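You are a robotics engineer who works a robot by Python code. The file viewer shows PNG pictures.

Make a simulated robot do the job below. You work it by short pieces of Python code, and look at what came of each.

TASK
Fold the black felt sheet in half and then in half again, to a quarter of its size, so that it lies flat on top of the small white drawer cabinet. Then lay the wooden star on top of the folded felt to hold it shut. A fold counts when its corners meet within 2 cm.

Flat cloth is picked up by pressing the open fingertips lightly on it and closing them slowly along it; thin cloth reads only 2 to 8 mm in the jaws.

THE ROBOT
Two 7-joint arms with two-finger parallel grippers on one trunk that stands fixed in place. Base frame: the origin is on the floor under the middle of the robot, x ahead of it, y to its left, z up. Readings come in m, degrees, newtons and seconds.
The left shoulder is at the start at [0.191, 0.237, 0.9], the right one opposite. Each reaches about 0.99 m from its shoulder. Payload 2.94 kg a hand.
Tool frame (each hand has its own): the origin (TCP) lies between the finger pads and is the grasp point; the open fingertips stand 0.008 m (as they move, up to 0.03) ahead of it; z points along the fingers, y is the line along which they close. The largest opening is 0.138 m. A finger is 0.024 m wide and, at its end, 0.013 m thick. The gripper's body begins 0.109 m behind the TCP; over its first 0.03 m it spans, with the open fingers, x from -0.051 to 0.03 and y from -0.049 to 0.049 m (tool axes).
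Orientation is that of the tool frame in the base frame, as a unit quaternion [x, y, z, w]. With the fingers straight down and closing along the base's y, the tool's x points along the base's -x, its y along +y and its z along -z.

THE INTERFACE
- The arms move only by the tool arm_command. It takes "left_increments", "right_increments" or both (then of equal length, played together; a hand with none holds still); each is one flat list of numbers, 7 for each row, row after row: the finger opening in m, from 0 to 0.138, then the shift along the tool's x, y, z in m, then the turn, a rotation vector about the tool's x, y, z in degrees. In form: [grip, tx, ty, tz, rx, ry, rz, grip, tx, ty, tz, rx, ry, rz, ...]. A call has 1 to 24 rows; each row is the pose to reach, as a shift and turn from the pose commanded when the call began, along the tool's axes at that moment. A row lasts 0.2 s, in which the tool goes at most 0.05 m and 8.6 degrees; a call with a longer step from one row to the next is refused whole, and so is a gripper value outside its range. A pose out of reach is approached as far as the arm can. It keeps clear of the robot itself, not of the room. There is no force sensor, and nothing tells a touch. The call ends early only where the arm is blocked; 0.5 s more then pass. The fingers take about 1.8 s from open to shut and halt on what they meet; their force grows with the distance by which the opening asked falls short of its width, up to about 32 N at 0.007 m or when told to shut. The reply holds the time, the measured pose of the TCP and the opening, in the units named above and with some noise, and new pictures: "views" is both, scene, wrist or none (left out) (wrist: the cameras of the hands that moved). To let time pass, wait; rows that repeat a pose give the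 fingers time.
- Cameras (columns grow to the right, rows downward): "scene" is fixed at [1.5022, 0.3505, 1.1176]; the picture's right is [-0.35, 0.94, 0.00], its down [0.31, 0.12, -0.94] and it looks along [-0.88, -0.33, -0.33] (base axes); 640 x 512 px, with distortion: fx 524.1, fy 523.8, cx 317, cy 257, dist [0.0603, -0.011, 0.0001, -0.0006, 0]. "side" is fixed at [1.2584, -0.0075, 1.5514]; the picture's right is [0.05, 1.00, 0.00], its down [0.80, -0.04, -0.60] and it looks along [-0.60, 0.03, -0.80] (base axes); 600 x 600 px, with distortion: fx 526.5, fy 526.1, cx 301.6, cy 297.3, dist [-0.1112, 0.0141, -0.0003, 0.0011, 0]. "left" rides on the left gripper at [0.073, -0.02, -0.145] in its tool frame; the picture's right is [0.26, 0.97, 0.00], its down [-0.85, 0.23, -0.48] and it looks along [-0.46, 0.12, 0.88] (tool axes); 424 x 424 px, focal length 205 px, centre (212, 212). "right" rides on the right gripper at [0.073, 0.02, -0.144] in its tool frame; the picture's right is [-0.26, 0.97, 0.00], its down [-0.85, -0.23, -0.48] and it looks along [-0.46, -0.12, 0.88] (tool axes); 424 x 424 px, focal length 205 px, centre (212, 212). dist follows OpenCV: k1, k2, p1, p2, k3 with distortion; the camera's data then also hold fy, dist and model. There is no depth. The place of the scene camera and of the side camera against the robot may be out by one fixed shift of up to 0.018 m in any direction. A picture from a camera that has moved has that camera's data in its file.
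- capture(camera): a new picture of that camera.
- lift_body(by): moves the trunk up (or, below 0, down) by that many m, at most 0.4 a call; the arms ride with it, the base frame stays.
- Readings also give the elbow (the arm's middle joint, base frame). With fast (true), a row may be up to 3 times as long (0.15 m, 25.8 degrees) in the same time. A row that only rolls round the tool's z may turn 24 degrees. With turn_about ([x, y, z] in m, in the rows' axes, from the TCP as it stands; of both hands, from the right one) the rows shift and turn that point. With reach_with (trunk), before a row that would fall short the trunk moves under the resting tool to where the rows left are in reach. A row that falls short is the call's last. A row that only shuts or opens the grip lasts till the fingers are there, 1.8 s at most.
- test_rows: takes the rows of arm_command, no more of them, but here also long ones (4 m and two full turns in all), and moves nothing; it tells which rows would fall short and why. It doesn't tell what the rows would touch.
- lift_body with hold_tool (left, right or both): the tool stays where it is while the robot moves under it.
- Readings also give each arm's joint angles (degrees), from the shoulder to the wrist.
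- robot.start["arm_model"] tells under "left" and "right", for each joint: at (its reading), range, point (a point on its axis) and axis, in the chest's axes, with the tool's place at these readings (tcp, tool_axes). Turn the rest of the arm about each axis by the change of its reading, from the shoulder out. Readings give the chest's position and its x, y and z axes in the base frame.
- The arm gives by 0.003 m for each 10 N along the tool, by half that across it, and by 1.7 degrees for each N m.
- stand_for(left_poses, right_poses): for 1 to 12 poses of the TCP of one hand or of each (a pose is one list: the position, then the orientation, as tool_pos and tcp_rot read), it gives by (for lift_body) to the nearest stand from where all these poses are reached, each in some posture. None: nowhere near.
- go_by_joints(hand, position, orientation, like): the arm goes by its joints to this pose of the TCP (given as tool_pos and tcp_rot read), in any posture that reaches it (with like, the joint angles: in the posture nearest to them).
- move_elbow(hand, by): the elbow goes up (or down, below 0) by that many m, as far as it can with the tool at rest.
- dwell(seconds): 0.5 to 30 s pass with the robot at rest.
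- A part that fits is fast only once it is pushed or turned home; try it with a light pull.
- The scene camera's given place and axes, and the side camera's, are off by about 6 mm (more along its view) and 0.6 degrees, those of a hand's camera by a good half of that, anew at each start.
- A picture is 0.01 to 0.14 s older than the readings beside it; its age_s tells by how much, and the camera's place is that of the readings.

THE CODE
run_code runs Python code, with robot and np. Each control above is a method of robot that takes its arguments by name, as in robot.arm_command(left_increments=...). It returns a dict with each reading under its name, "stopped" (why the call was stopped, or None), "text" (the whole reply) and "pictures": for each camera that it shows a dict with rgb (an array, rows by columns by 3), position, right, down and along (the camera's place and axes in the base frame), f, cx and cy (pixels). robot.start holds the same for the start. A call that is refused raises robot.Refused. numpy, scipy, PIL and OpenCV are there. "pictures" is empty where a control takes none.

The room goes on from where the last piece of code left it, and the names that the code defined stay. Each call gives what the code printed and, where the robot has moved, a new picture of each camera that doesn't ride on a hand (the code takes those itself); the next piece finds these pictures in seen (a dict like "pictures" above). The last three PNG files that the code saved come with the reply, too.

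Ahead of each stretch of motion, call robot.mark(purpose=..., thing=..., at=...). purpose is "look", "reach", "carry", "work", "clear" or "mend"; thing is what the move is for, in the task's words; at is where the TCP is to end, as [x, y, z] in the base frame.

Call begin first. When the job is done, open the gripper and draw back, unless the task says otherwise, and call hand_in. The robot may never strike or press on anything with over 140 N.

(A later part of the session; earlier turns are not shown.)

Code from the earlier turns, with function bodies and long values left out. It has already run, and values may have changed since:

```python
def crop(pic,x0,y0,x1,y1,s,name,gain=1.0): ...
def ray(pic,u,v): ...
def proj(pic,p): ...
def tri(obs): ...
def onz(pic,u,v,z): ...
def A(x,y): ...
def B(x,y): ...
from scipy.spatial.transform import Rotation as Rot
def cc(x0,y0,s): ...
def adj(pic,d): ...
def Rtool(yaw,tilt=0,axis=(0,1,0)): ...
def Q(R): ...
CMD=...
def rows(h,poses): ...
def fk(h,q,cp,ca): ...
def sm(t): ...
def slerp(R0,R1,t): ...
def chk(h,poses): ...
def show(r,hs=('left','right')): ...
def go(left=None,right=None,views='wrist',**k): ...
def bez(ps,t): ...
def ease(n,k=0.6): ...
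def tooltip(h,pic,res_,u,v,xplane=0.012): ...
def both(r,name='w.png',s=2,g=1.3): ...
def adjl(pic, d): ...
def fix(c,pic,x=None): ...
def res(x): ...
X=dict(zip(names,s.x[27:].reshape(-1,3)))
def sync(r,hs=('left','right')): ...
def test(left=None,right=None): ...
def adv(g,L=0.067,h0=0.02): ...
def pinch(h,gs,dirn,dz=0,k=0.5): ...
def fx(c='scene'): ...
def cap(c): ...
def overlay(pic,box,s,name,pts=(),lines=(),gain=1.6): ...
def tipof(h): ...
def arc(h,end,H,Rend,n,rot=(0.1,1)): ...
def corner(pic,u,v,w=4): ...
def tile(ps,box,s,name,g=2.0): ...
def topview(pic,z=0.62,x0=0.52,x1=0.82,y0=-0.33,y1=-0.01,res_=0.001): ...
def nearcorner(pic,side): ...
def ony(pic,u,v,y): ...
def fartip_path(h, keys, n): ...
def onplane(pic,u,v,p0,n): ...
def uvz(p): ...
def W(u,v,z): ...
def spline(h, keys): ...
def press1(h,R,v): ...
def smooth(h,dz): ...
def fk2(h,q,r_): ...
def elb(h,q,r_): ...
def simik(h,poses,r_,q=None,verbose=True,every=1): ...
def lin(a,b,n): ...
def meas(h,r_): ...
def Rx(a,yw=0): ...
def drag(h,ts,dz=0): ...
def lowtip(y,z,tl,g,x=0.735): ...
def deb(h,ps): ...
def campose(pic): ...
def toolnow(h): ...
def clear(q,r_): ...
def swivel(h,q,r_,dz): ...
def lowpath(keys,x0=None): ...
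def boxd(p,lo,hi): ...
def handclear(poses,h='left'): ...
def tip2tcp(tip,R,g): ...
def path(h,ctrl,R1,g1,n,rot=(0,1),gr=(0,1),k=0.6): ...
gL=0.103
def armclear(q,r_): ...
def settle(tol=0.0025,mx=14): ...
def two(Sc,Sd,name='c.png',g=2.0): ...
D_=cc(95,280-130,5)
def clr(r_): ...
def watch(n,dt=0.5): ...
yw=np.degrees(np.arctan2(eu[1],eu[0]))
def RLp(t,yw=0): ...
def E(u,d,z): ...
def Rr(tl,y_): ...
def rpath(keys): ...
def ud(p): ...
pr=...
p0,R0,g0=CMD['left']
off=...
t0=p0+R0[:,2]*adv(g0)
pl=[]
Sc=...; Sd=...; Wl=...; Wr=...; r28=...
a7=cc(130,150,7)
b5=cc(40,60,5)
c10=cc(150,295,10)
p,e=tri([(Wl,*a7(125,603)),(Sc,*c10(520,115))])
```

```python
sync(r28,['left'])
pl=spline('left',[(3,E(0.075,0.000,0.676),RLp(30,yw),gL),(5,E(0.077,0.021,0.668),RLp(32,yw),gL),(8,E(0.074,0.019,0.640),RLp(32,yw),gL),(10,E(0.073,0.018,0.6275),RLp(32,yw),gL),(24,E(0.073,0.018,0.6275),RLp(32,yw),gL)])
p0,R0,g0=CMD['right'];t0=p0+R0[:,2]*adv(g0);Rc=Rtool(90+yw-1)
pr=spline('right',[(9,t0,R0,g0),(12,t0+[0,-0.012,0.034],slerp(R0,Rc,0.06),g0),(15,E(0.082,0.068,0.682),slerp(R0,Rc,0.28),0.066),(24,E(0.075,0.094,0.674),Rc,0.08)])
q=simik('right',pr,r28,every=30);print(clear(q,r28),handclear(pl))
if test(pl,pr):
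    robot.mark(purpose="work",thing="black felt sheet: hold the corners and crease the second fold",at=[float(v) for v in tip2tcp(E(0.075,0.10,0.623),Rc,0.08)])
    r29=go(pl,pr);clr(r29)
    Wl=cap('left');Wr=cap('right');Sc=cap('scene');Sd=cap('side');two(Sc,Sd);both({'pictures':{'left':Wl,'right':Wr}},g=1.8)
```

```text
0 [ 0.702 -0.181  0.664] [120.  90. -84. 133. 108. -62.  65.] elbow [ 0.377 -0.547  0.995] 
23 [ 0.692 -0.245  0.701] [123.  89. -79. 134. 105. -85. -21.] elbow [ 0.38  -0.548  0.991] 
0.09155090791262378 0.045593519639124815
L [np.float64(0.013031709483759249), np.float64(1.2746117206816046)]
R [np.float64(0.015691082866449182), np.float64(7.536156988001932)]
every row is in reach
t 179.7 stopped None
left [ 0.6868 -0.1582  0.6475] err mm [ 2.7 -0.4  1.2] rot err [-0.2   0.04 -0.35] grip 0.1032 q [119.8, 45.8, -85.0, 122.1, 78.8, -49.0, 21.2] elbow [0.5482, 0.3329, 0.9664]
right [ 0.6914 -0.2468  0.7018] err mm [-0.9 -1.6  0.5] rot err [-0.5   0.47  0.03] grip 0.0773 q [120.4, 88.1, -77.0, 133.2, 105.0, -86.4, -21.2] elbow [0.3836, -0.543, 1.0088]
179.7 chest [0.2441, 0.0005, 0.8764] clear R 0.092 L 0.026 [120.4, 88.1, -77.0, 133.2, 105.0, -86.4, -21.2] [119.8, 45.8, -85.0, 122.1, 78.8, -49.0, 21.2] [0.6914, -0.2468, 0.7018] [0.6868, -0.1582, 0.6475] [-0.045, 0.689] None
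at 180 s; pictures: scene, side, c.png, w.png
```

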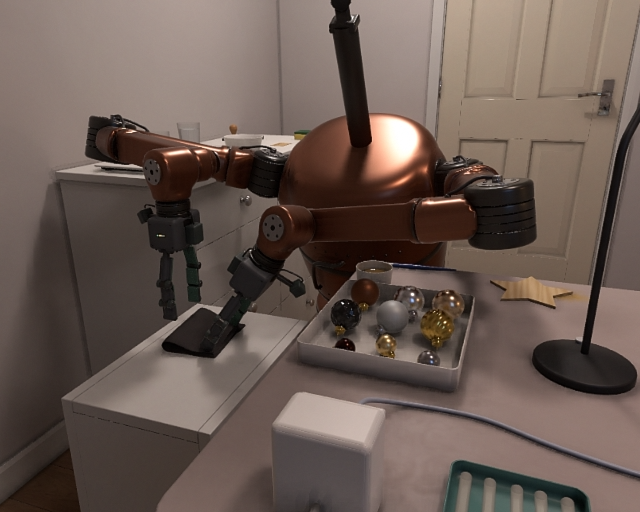

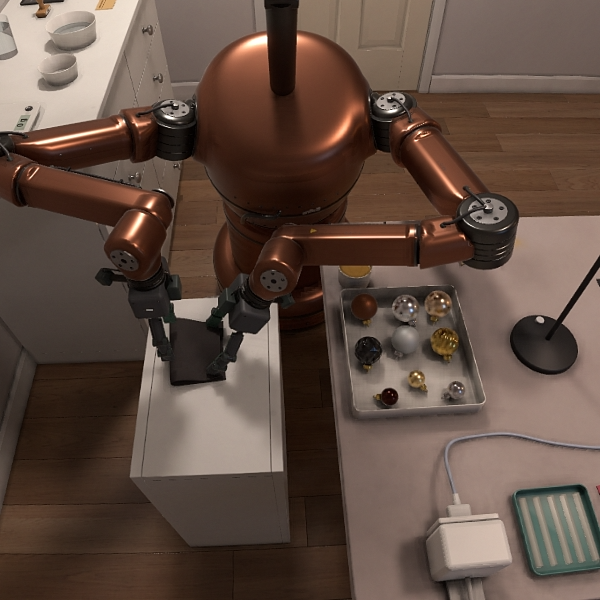

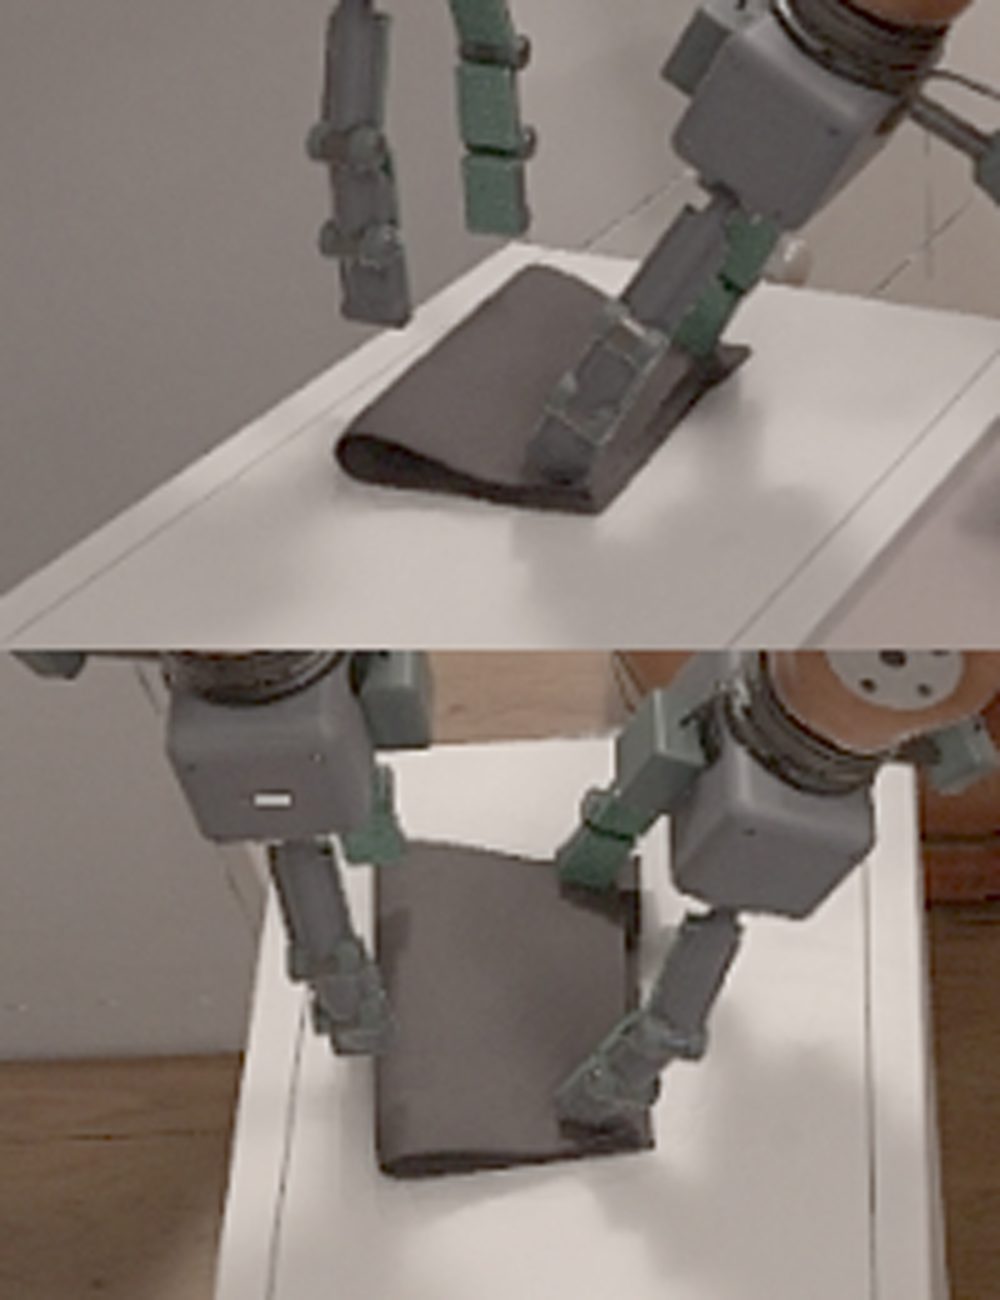

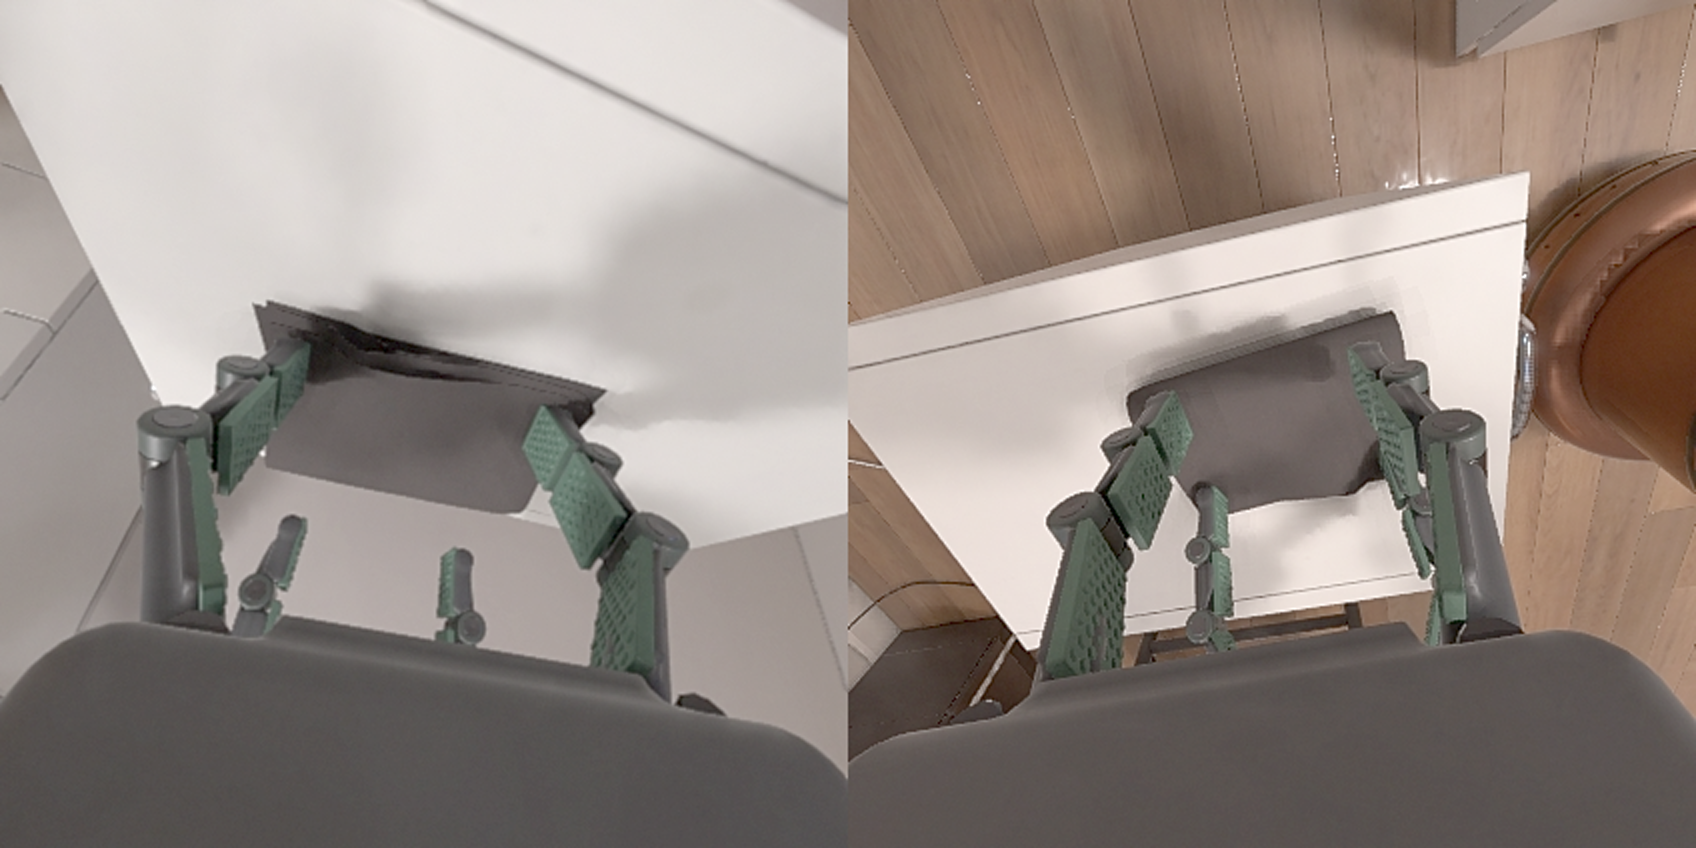

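```python
sync(r29,['right']);CMD['right'][2]=0.078
pr=spline('right',[(3,E(0.076,0.096,0.658),Rc,0.09),(9,E(0.076,0.098,0.630),Rc,0.09),(12,E(0.076,0.098,0.6222),Rc,0.09),(14,E(0.076,0.098,0.6222),Rc,0.09)])
if test(None,pr):
    r30=go(None,pr);show(r30,['left']);clr(r30)
    Wl=cap('left');Wr=cap('right');Sc=cap('scene');Sd=cap('side');two(Sc,Sd);both({'pictures':{'left':Wl,'right':Wr}},g=1.8)
```

```text
R [np.float64(0.0066745762330761875), np.float64(0.22935972025004417)]
every row is in reach
t 182.7 stopped None
right [ 0.692  -0.2484  0.6498] err mm [-1.6  0.7  2.1] rot err [ 0.02 -0.65  0.03] grip 0.0891 q [114.0, 87.7, -79.1, 135.1, 96.8, -81.0, -19.9] elbow [0.3883, -0.5436, 0.9842]
t 182.7 stopped None
left [ 0.6849 -0.1585  0.6494] err mm [ 0.8 -0.7  3.1] rot err [-0.11  0.14 -0.3 ] grip 0.1032 q [119.8, 45.7, -85.0, 122.0, 78.9, -49.1, 21.3] elbow [0.5493, 0.3332, 0.9671]
182.7 chest [0.2452, 0.0, 0.877] clear R 0.082 L 0.028 [114.0, 87.7, -79.1, 135.1, 96.8, -81.0, -19.9] [119.8, 45.7, -85.0, 122.0, 78.9, -49.1, 21.3] [0.692, -0.2484, 0.6498] [0.6849, -0.1585, 0.6494] [-0.05, 0.684] None
at 183 s; pictures: scene, side, c.png, w.png
```

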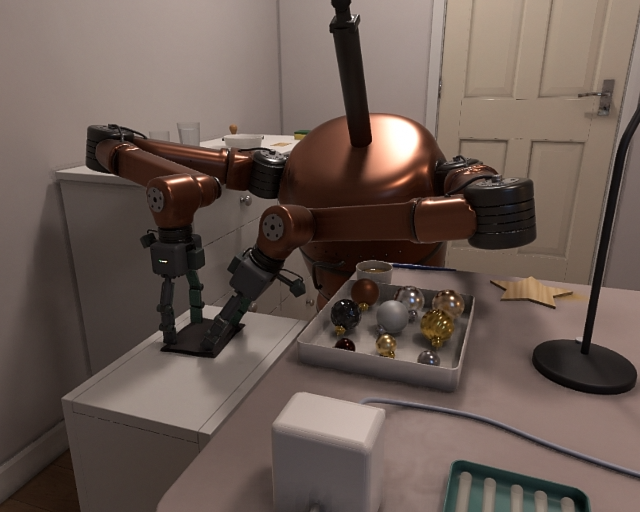

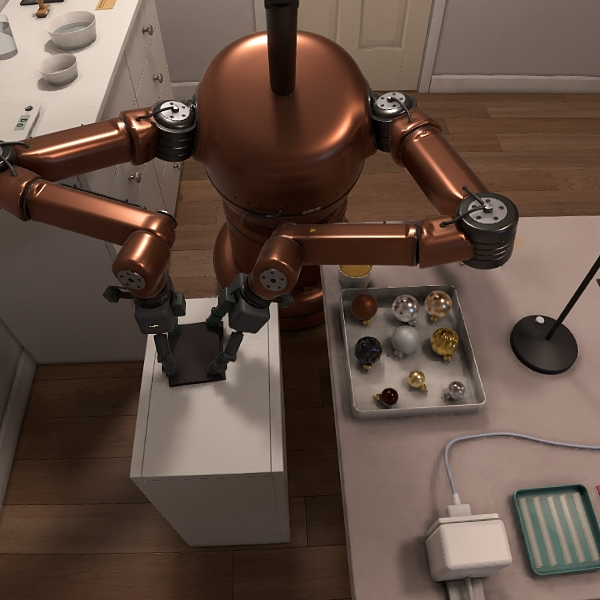

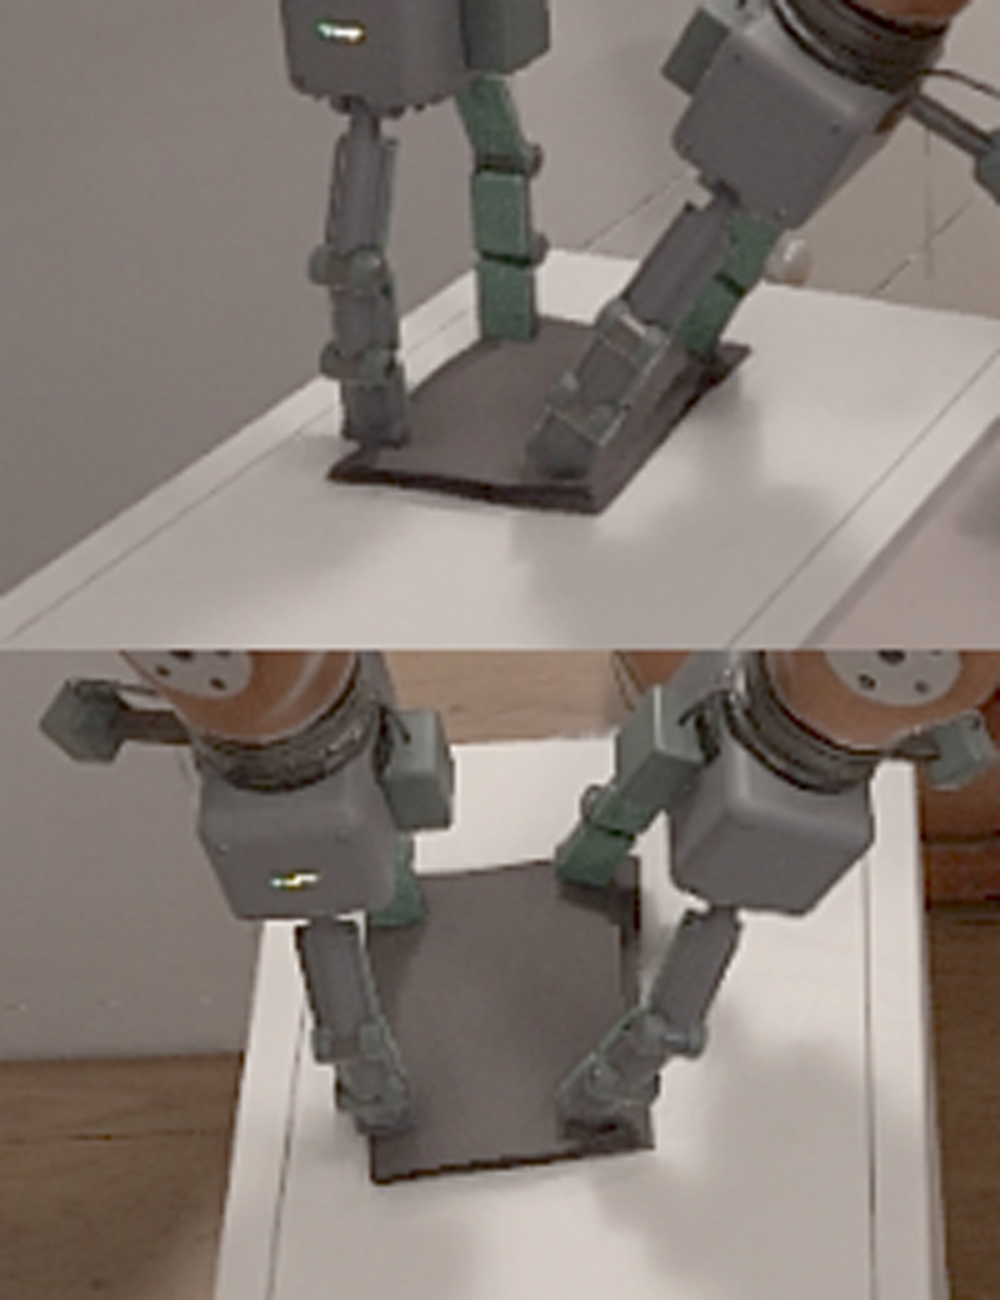

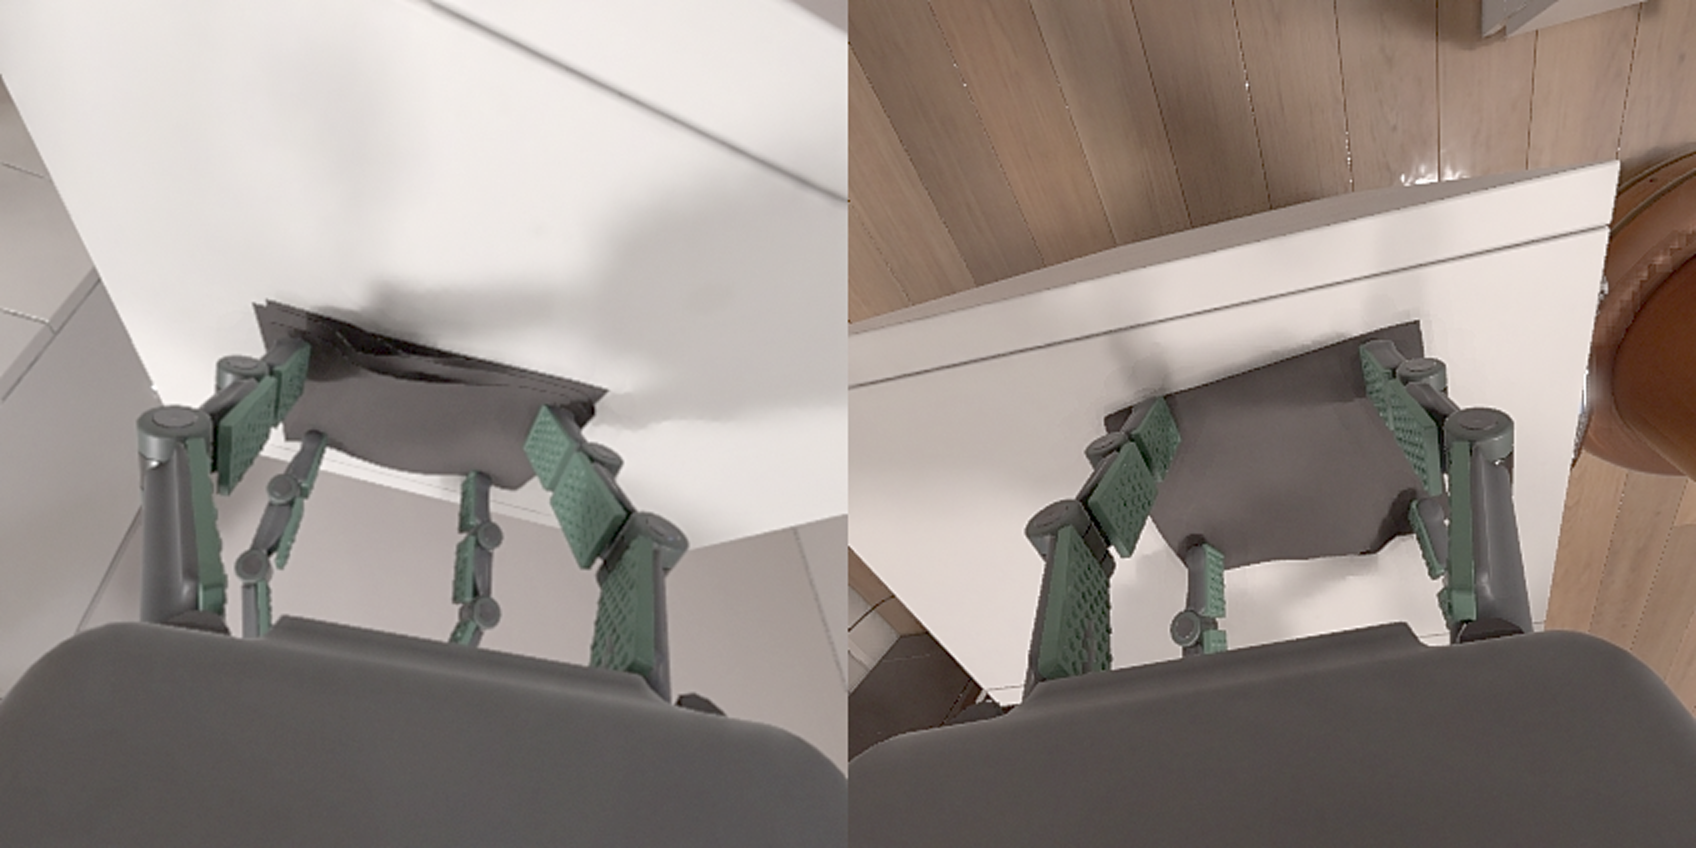

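```python
ST={k:X[k].copy() for k in X if k[0] in 'si'}
sc=np.mean([ST['s%d'%i] for i in range(5)],0);print(sc,{k:np.round(v,4).tolist() for k,v in ST.items()})
ang=np.mean([np.angle((ST['s%d'%i]-sc)[0]+1j*(ST['s%d'%i]-sc)[1]) for i in [0]])
z5=np.mean([((ST['s%d'%i]-sc)[0]+1j*(ST['s%d'%i]-sc)[1])*np.exp(1j*np.radians(72)*i) for i in range(5)]);print(abs(z5),np.degrees(np.angle(z5)))
ah=np.array([np.cos(np.angle(z5)),np.sin(np.angle(z5)),0]);ys=np.degrees(np.angle(-z5))
print('yaw',ys)
for k in('i12','i34','s2','s3'): d_=ST[k]-sc;print(k,round(-d_@ah,4),round(np.cross(-ah,d_)[2],4))
Rs=Rot.from_euler('z',ys,degrees=True).as_matrix()@Rtool(0,4)
print(Rs[:,2])
gs_=0.105;tipS=sc-ah*0.030;tipS[2]=0.7415
sync(r30,['left']);p0,R0,g0=CMD['left']
pe=tip2tcp(tipS+[0,0,0.04],Rs,gs_)
pl=path('left',[p0+[0,0.0,0.16],[0.67,-0.02,0.93],[0.60,0.34,0.93],pe+[0,0,0.05],pe],Rs,gs_,24,rot=(0.08,0.92),k=0.5)
q=np.array(r30['left_joint angles'])
for i in range(0,24,3):
    q=simik('left',pl[i:i+3],r30,q,verbose=False);print(np.round(pl[i+2][0],3),np.round(q),np.round(fk2('left',q,r30)[2][3],3),round(armclear(q,r30),3),round(handclear(pl[i:i+3]),3))
q=simik('left',lin(pl[-1],(tip2tcp(tipS,Rs,0.082),Rs),3),r30,q,verbose=False);print(np.round(q,1),np.round(fk2('left',q,r30)[2][3],3))
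test(pl,None)
```

```text
[0.5312 0.3985 0.745 ] {'s0': [0.4569, 0.4024, 0.7452], 's1': [0.512, 0.4712, 0.7449], 's2': [0.5936, 0.4389, 0.7451], 's3': [0.5891, 0.3513, 0.745], 's4': [0.5043, 0.3287, 0.745], 'i01': [0.4995, 0.4238, 0.7451], 'i12': [0.5464, 0.4366, 0.7452], 'i23': [0.5714, 0.3966, 0.7452], 'i34': [0.5409, 0.3595, 0.7451], 'i40': [0.497, 0.3777, 0.7449]}
0.07470149840346403 176.8861707798521
yaw -3.1138292201478923
i12 0.0132 0.0389
i34 0.0118 -0.0384
s2 0.0601 0.0437
s3 0.0604 -0.044
[-0.0697  0.0038 -0.9976]
[ 0.684 -0.148  0.713] [125.  49. -80. 123.  89. -52.  19.] [0.647 0.344 0.958] 0.078 0.053
[ 0.676 -0.099  0.79 ] [133.  56. -76. 126. 101. -61.  28.] [0.62  0.375 1.013] 0.139 0.066
[0.659 0.005 0.854] [140.  70. -71. 130. 116. -72.  35.] [0.561 0.446 1.051] 0.16 0.05
[0.631 0.145 0.886] [144.  88. -69. 133. 129. -85.  38.] [0.471 0.529 1.049] 0.172 0.032
[0.6   0.275 0.883] [145. 105. -70. 134. 133. -98.  39.] [0.382 0.581 1.017] 0.179 0.047
[0.577 0.359 0.857] [ 143.  115.  -72.  135.  131. -105.   43.] [0.327 0.598 0.992] 0.184 0.052
[0.565 0.392 0.825] [ 139.  118.  -75.  136.  127. -106.   50.] [0.31  0.602 0.985] 0.186 0.054
[0.563 0.397 0.803] [ 137.  119.  -77.  139.  124. -104.   49.] [0.299 0.603 0.981] 0.187 0.032
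[134.2 120.6 -80.8 141.6 119.8 -98.5  48.3] [0.293 0.604 0.978]
L [np.float64(0.049590962705018025), np.float64(5.527160069673587)]
every row is in reach
at 183 s; pictures: scene, side
```

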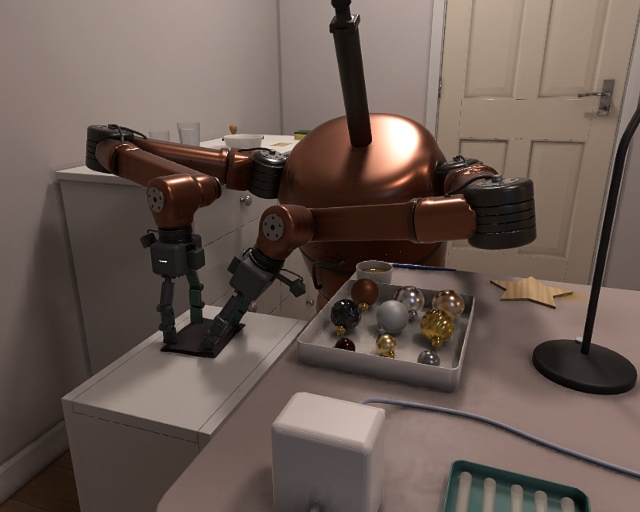

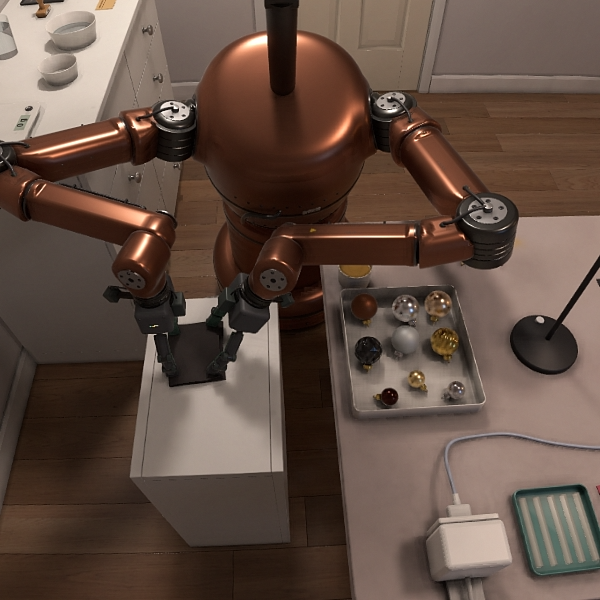

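```python
import inspect
print(sc, tipS, gs_, ah)
robot.mark(purpose="reach",thing="wooden star",at=[float(v) for v in tip2tcp(tipS,Rs,gs_)])
r31=go(pl,None)
clr(r31)
both(r31)
```

```text
[0.5312 0.3985 0.745 ] [0.5611 0.3969 0.7415] 0.105 [-0.9985  0.0543  0.    ]
t 189.3 stopped None
left [0.5544 0.3957 0.7989] err mm [-8.2 -1.1 -4.1] rot err [-0.1  -0.56  0.71] grip 0.1029 q [129.9, 106.2, -85.2, 126.2, 117.0, -98.2, 46.2] elbow [0.2739, 0.5844, 1.0104]
189.3 chest [0.1441, 0.0008, 0.8809] clear R 0.078 L 0.221 [109.7, 75.9, -82.6, 114.8, 97.6, -80.5, -30.4] [129.9, 106.2, -85.2, 126.2, 117.0, -98.2, 46.2] [0.6935, -0.2462, 0.6494] [0.5544, 0.3957, 0.7989] [-0.05, 0.684] None
at 189 s; pictures: scene, side, w.png
```

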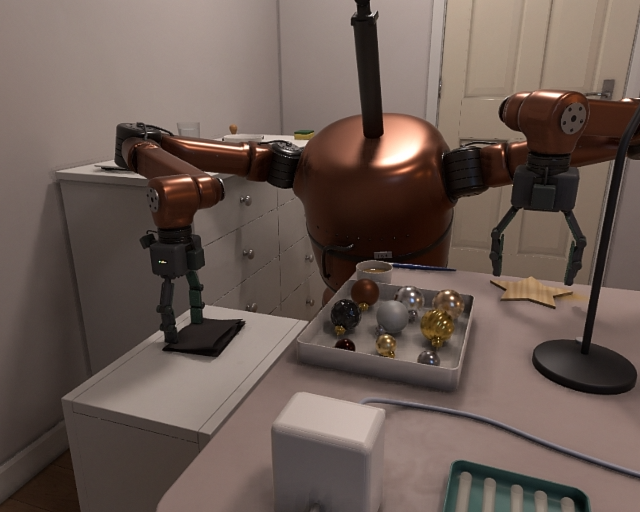

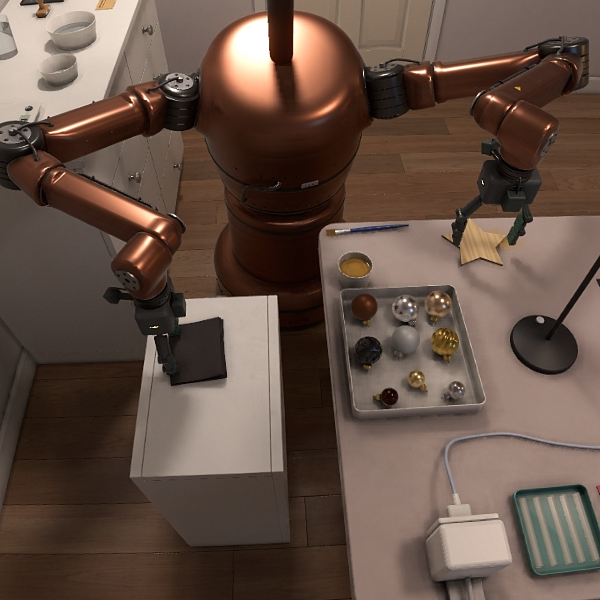

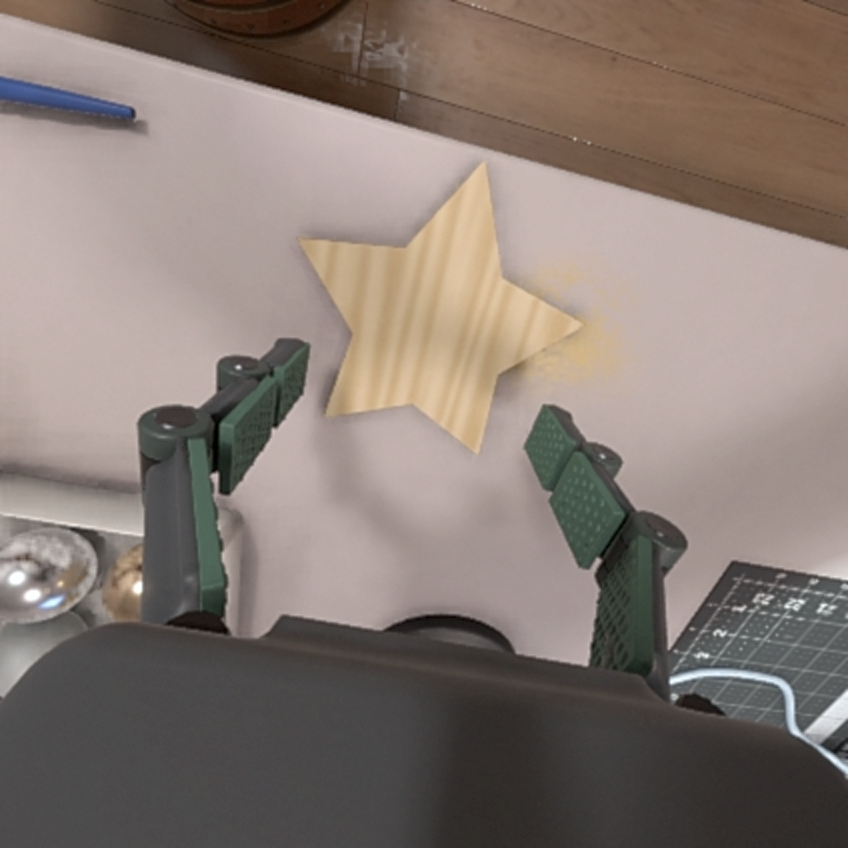

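```python
for i in range(4):
    p,R,pic=toolnow('left');p2,R2,pic2=toolnow('right');print(np.round(p-CMD['left'][0],4),np.round(p2-CMD['right'][0],4))
Sc=cap('scene');Sd=cap('side');two(Sc,Sd)
```

```text
[-0.007   0.0009 -0.0062] [0.001  0.003  0.0033]
[-0.007   0.0009 -0.0062] [0.001  0.003  0.0033]
[-0.007   0.0009 -0.0062] [0.001  0.003  0.0033]
[-0.007   0.0009 -0.0062] [0.001  0.003  0.0033]
at 189 s; pictures: c.png
```

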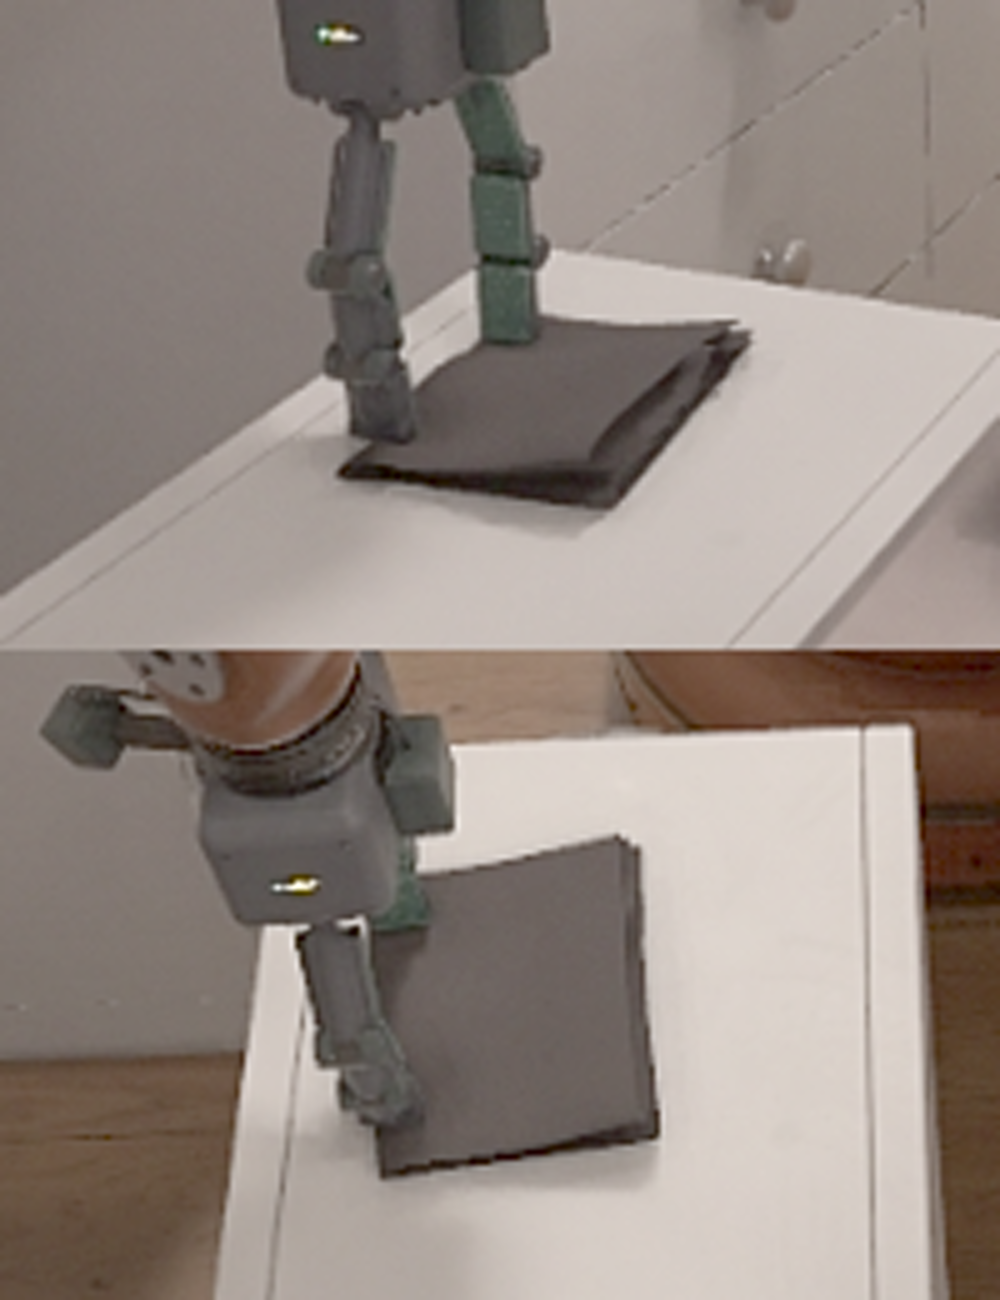

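```python
r32=watch(4)
p,R,picL=toolnow('left')
crop(picL,130,60,310,250,5,'s.png',1.0)
print(r32['text'])
```

```text
189.8 [0.1441, 0.0007, 0.8809] [-0.  3.  2.] [-8. -1. -4.] 0.0891 0.078 114.8
190.3 [0.1441, 0.0007, 0.8809] [-0.  3.  2.] [-9. -1. -4.] 0.0891 0.078 114.8
190.8 [0.1441, 0.0007, 0.8809] [-0.  3.  2.] [-8. -1. -4.] 0.0891 0.078 114.8
191.3 [0.1441, 0.0007, 0.8809] [-0.  3.  2.] [-8. -1. -4.] 0.0891 0.078 114.8
clock: 191.3
left_tool_pos: [0.5542, 0.3959, 0.7988]
left_tcp_rot: [0.021, 0.999, 0.0, -0.03]
left_grip_width: 0.1029
left_joint angles: [129.9, 106.2, -85.2, 126.2, 117.0, -98.2, 46.1]
left_elbow: [0.2739, 0.5844, 1.0104]
right_tool_pos: [0.6935, -0.2463, 0.6494]
right_tcp_rot: [0.725, -0.689, -0.001, -0.004]
right_grip_width: 0.0891
right_joint angles: [109.7, 75.9, -82.6, 114.8, 97.6, -80.5, -30.4]
right_elbow: [0.4512, -0.5088, 0.9566]
trunk travel left (down, up): [-0.05, 0.684]
chest position: [0.1441, 0.0007, 0.8809]
chest axes: [[0.9155, -0.0002, -0.4023], [0.0, 1.0, -0.0005], [0.4023, 0.0004, 0.9155]]
at 191 s; pictures: scene, side, s.png
```

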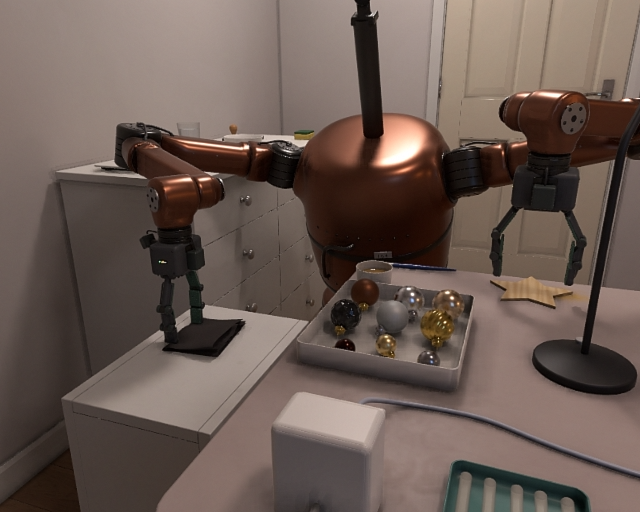

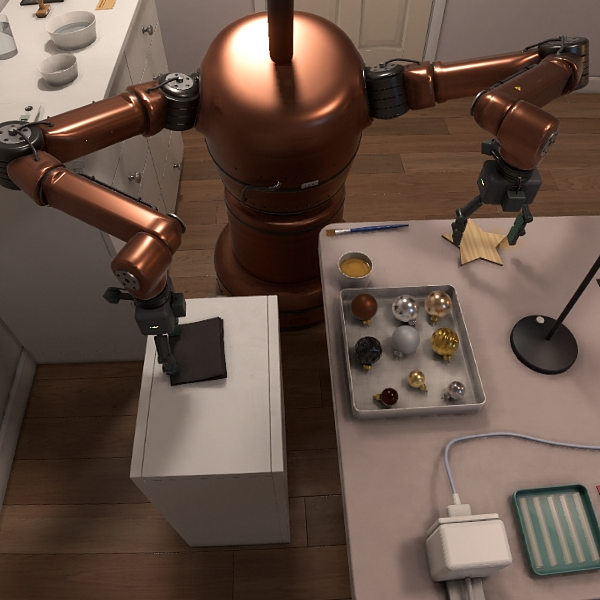

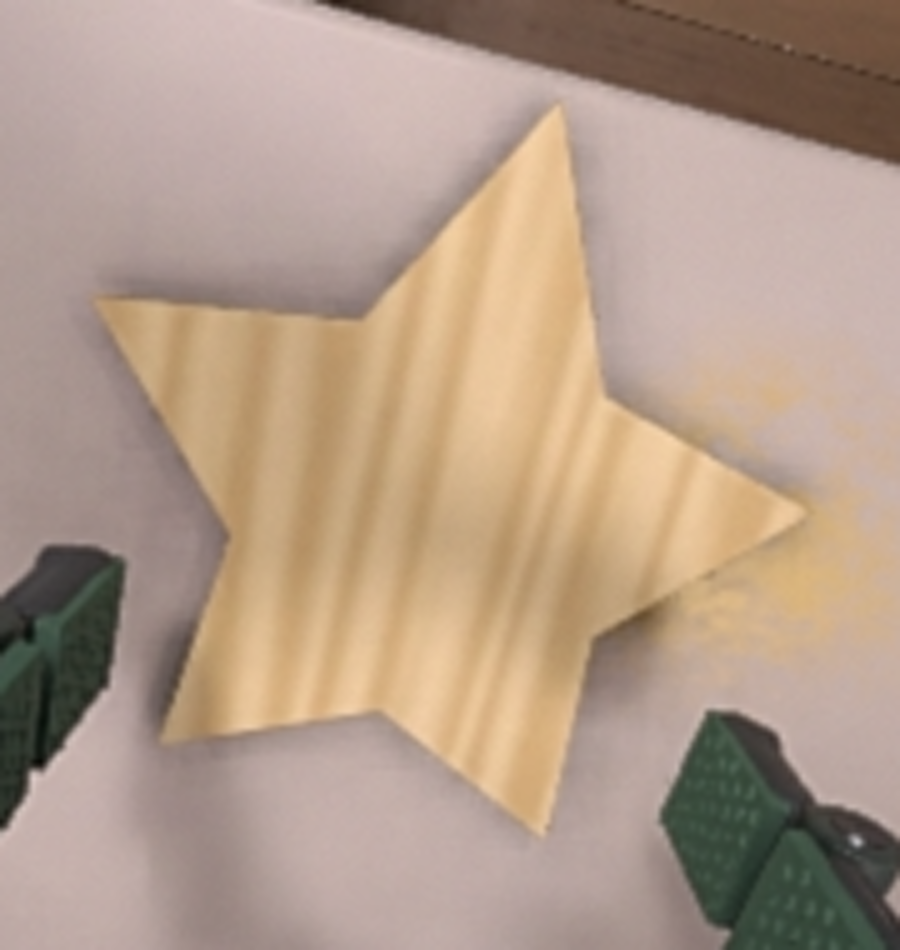

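```python
m=cc(130,60,5)
pts=dict(h=(561,101),i1=(607,396),a1=(808,512),i2=(592,637),l1=(543,838),i3=(383,709),l2=(161,743),i4=(231,538),a2=(93,297),i5=(364,319))
W={k:onz(picL,*m(*v),0.745) for k,v in pts.items()}
for k,v in W.items(): print(k,np.round(v,4))
cen=np.mean([W[k] for k in('i1','i2','i3','i4','i5')],0);cen2=np.mean([W[k] for k in('h','a1','l1','l2','a2')],0)
print(cen,cen2,[round(np.linalg.norm(W[k]-cen2),4) for k in W])
print([round(np.degrees(np.arctan2(*(W[k]-cen2)[[1,0]])),1) for k in W])
print('tool',p,meas('left',r32)[0])
Sc=cap('scene');Sd=cap('side')
ks=list(W);ln=[(W[ks[i]],W[ks[(i+1)%10]]) for i in range(10)]
overlay(Sc,(480,240,600,320),8,'a.png',lines=ln,gain=1.2)
overlay(Sd,(430,200,540,280),8,'b.png',lines=ln,gain=1.2)
```

```text
h [0.4569 0.4031 0.745 ]
i1 [0.4999 0.4246 0.745 ]
a1 [0.5119 0.4697 0.745 ]
i2 [0.5456 0.4356 0.745 ]
l1 [0.5933 0.4387 0.745 ]
i3 [0.5704 0.3969 0.745 ]
l2 [0.5881 0.3522 0.745 ]
i4 [0.5414 0.3602 0.745 ]
a2 [0.5041 0.3299 0.745 ]
i5 [0.497  0.3777 0.745 ]
[0.5308 0.399  0.745 ] [0.5309 0.3987 0.745 ] [np.float64(0.0741), np.float64(0.0403), np.float64(0.0735), np.float64(0.0397), np.float64(0.0741), np.float64(0.0395), np.float64(0.0738), np.float64(0.0399), np.float64(0.0738), np.float64(0.0399)]
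[np.float64(176.6), np.float64(140.1), np.float64(105.0), np.float64(68.3), np.float64(32.6), np.float64(-2.6), np.float64(-39.1), np.float64(-74.7), np.float64(-111.3), np.float64(-148.2)]
tool [0.5554 0.3979 0.7968] [0.5542 0.3959 0.7988]
at 191 s; pictures: a.png, b.png
```

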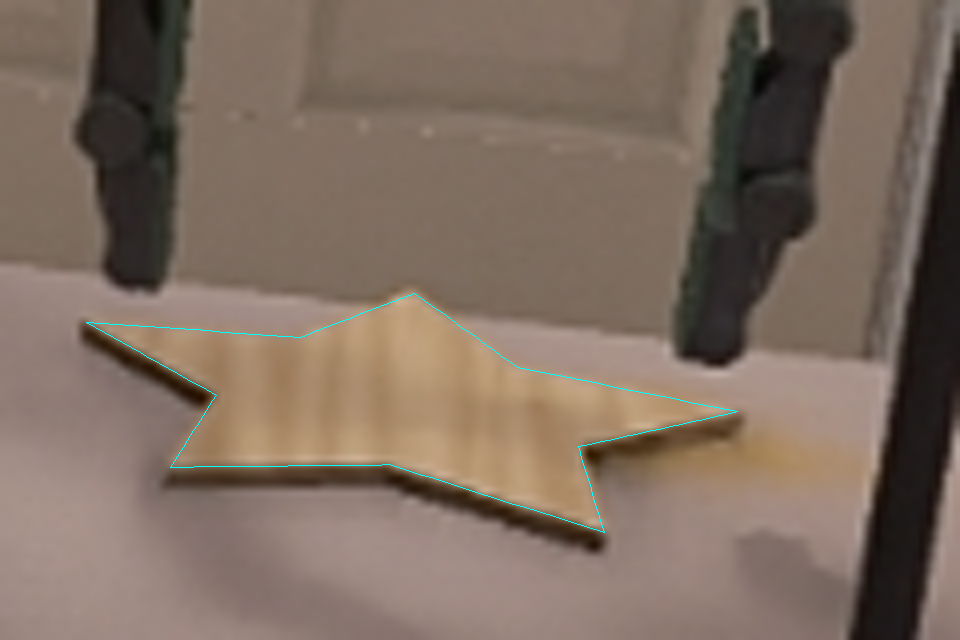

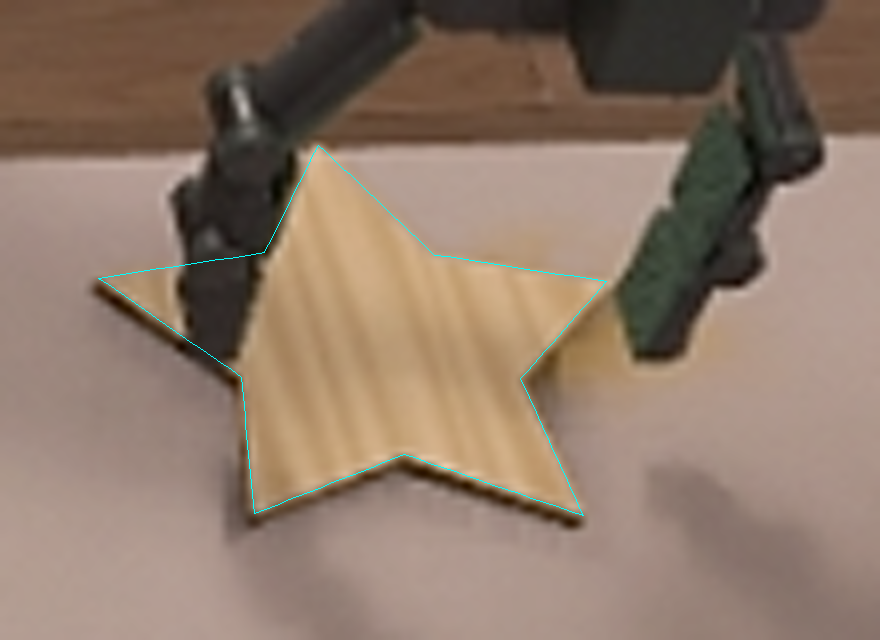

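```python
sc=np.array([0.5309,0.3988,0.745]);th=np.radians(176.9);ah=np.array([np.cos(th),np.sin(th),0])
pm,Rm=meas('left',r32)
off=pm-CMD['left'][0];dR=Rm@CMD['left'][1].T
print(off,Rot.from_matrix(dR).as_rotvec(degrees=True))
Rc_s=dR.T@Rs
g1=0.097
tip=sc-0.028*ah;tip[2]=0.746
tgt=tip2tcp(tip,Rs,g1)-off
p0=CMD['left'][0]
pl=path('left',[np.r_[tgt[:2]+(-Rs[:2,2])*0.015,tgt[2]+0.018],tgt],Rc_s,g1,6,rot=(0,.6),gr=(0,.5))
for q in pl: print(np.round(q[0]+off,4),q[2])
if test(pl,None):
    r33=go(pl,None);clr(r33)
    pm,Rm=meas('left',r33);g=r33['left_grip_width'];t_=pm+Rm[:,2]*adv(g);print('tip',t_,'want',tip)
    both(r33)
```

```text
[-0.0084 -0.0009 -0.0042] [-0.0992 -0.5572  0.7079]
[0.5557 0.3962 0.7962] 0.103
[0.5577 0.3965 0.7918] 0.09953333333333333
[0.5595 0.3968 0.7859] 0.09953333333333333
[0.5604 0.3971 0.7794] 0.09953333333333333
[0.5606 0.3972 0.7735] 0.09953333333333333
[0.5605 0.3972 0.7696] 0.09953333333333333
L [np.float64(0.006545175211034572), np.float64(0.31889300201125215)]
every row is in reach
t 192.9 stopped None
left [0.5605 0.3974 0.7688] err mm [-8.4 -0.7 -5. ] rot err [-0.32 -0.54  0.73] grip 0.0997 q [126.5, 105.8, -86.7, 126.7, 114.5, -94.5, 44.8] elbow [0.2763, 0.5853, 1.0039]
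192.9 chest [0.1442, 0.0008, 0.8809] clear R 0.078 L 0.191 [109.7, 75.9, -82.6, 114.8, 97.6, -80.5, -30.4] [126.5, 105.8, -86.7, 126.7, 114.5, -94.5, 44.8] [0.6935, -0.2462, 0.6494] [0.5605, 0.3974, 0.7688] [-0.05, 0.684] None
tip [0.5589 0.3974 0.7459] want [0.5589 0.3973 0.746 ]
at 193 s; pictures: scene, side, w.png
```

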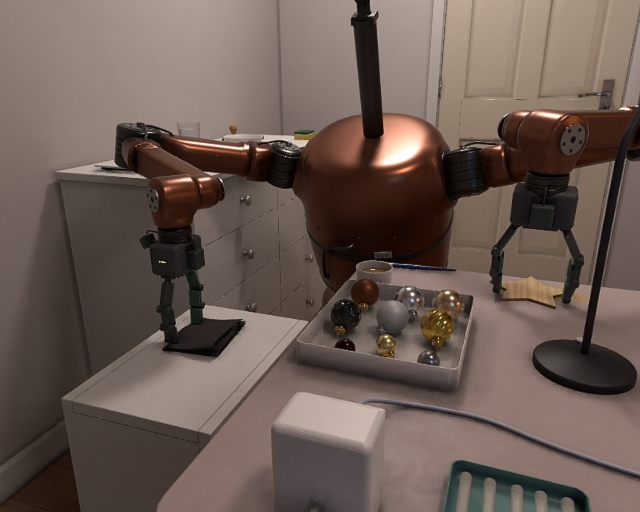

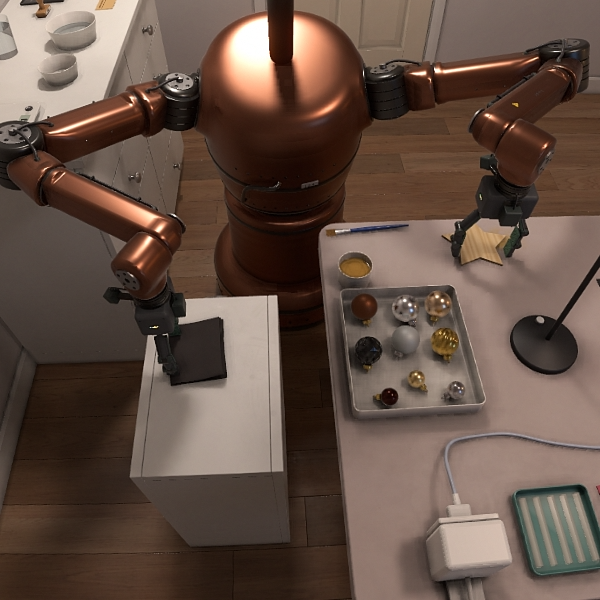

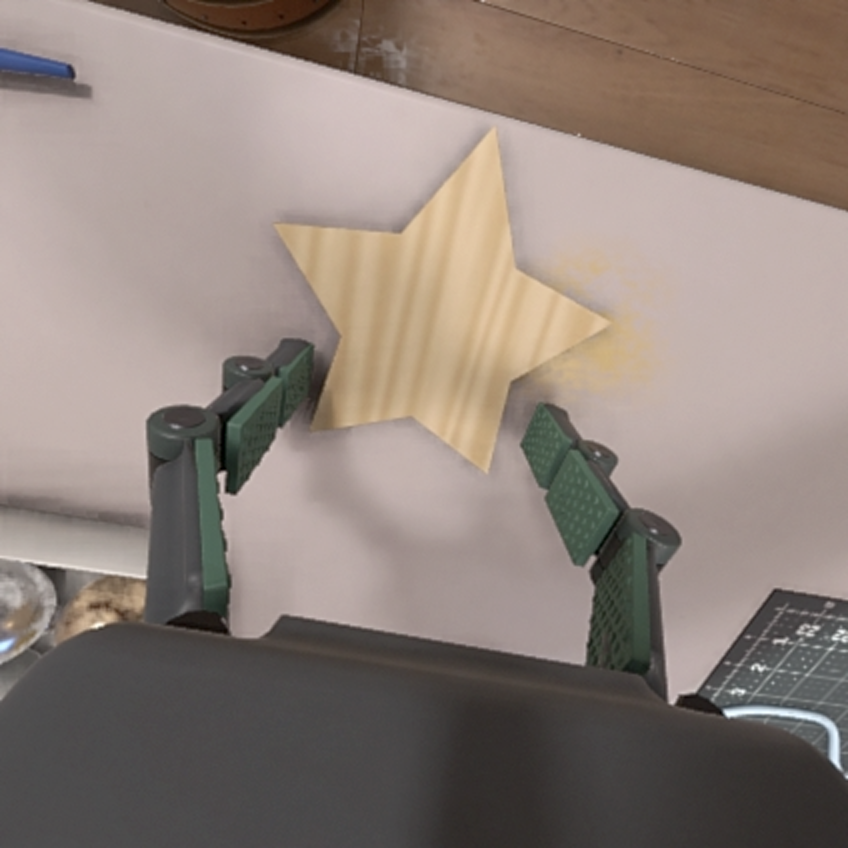

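```python
p,R,picL2=toolnow('left')
old={k:corner(picL,*m(*v),3) for k,v in pts.items()}
new={k:corner(picL2,*proj(picL2,W[k])[0],3) for k in W}
for z in (0.735,0.74,0.745,0.75,0.755):
    a=np.array([onz(picL,*old[k],z) for k in W]);b=np.array([onz(picL2,*new[k],z) for k in W])
    sa=np.linalg.norm(a-a.mean(0),axis=1).mean();sb=np.linalg.norm(b-b.mean(0),axis=1).mean()
    print(z,np.round((a-b).mean(0)*1000,1),round(sa/sb,4))
pm,Rm=meas('left',r33);g=r33['left_grip_width']
tp=[pm+Rm@np.array([a,s*g/2,adv(g)]) for s in(1,-1) for a in(-.012,.012)]
overlay(picL2,(120,50,320,260),4,'s.png',pts=tp,lines=ln,gain=1.2)
Sc=cap('scene');overlay(Sc,(480,240,600,320),8,'a.png',pts=tp,lines=ln,gain=1.4)
```

```text
0.735 [0.8 0.1 0. ] 0.9909
0.74 [0.8 0.1 0. ] 0.9947
0.745 [0.8 0.1 0. ] 0.9988
0.75 [0.7 0.1 0. ] 1.003
0.755 [0.7 0.1 0. ] 1.0075
at 193 s; pictures: s.png, a.png
```

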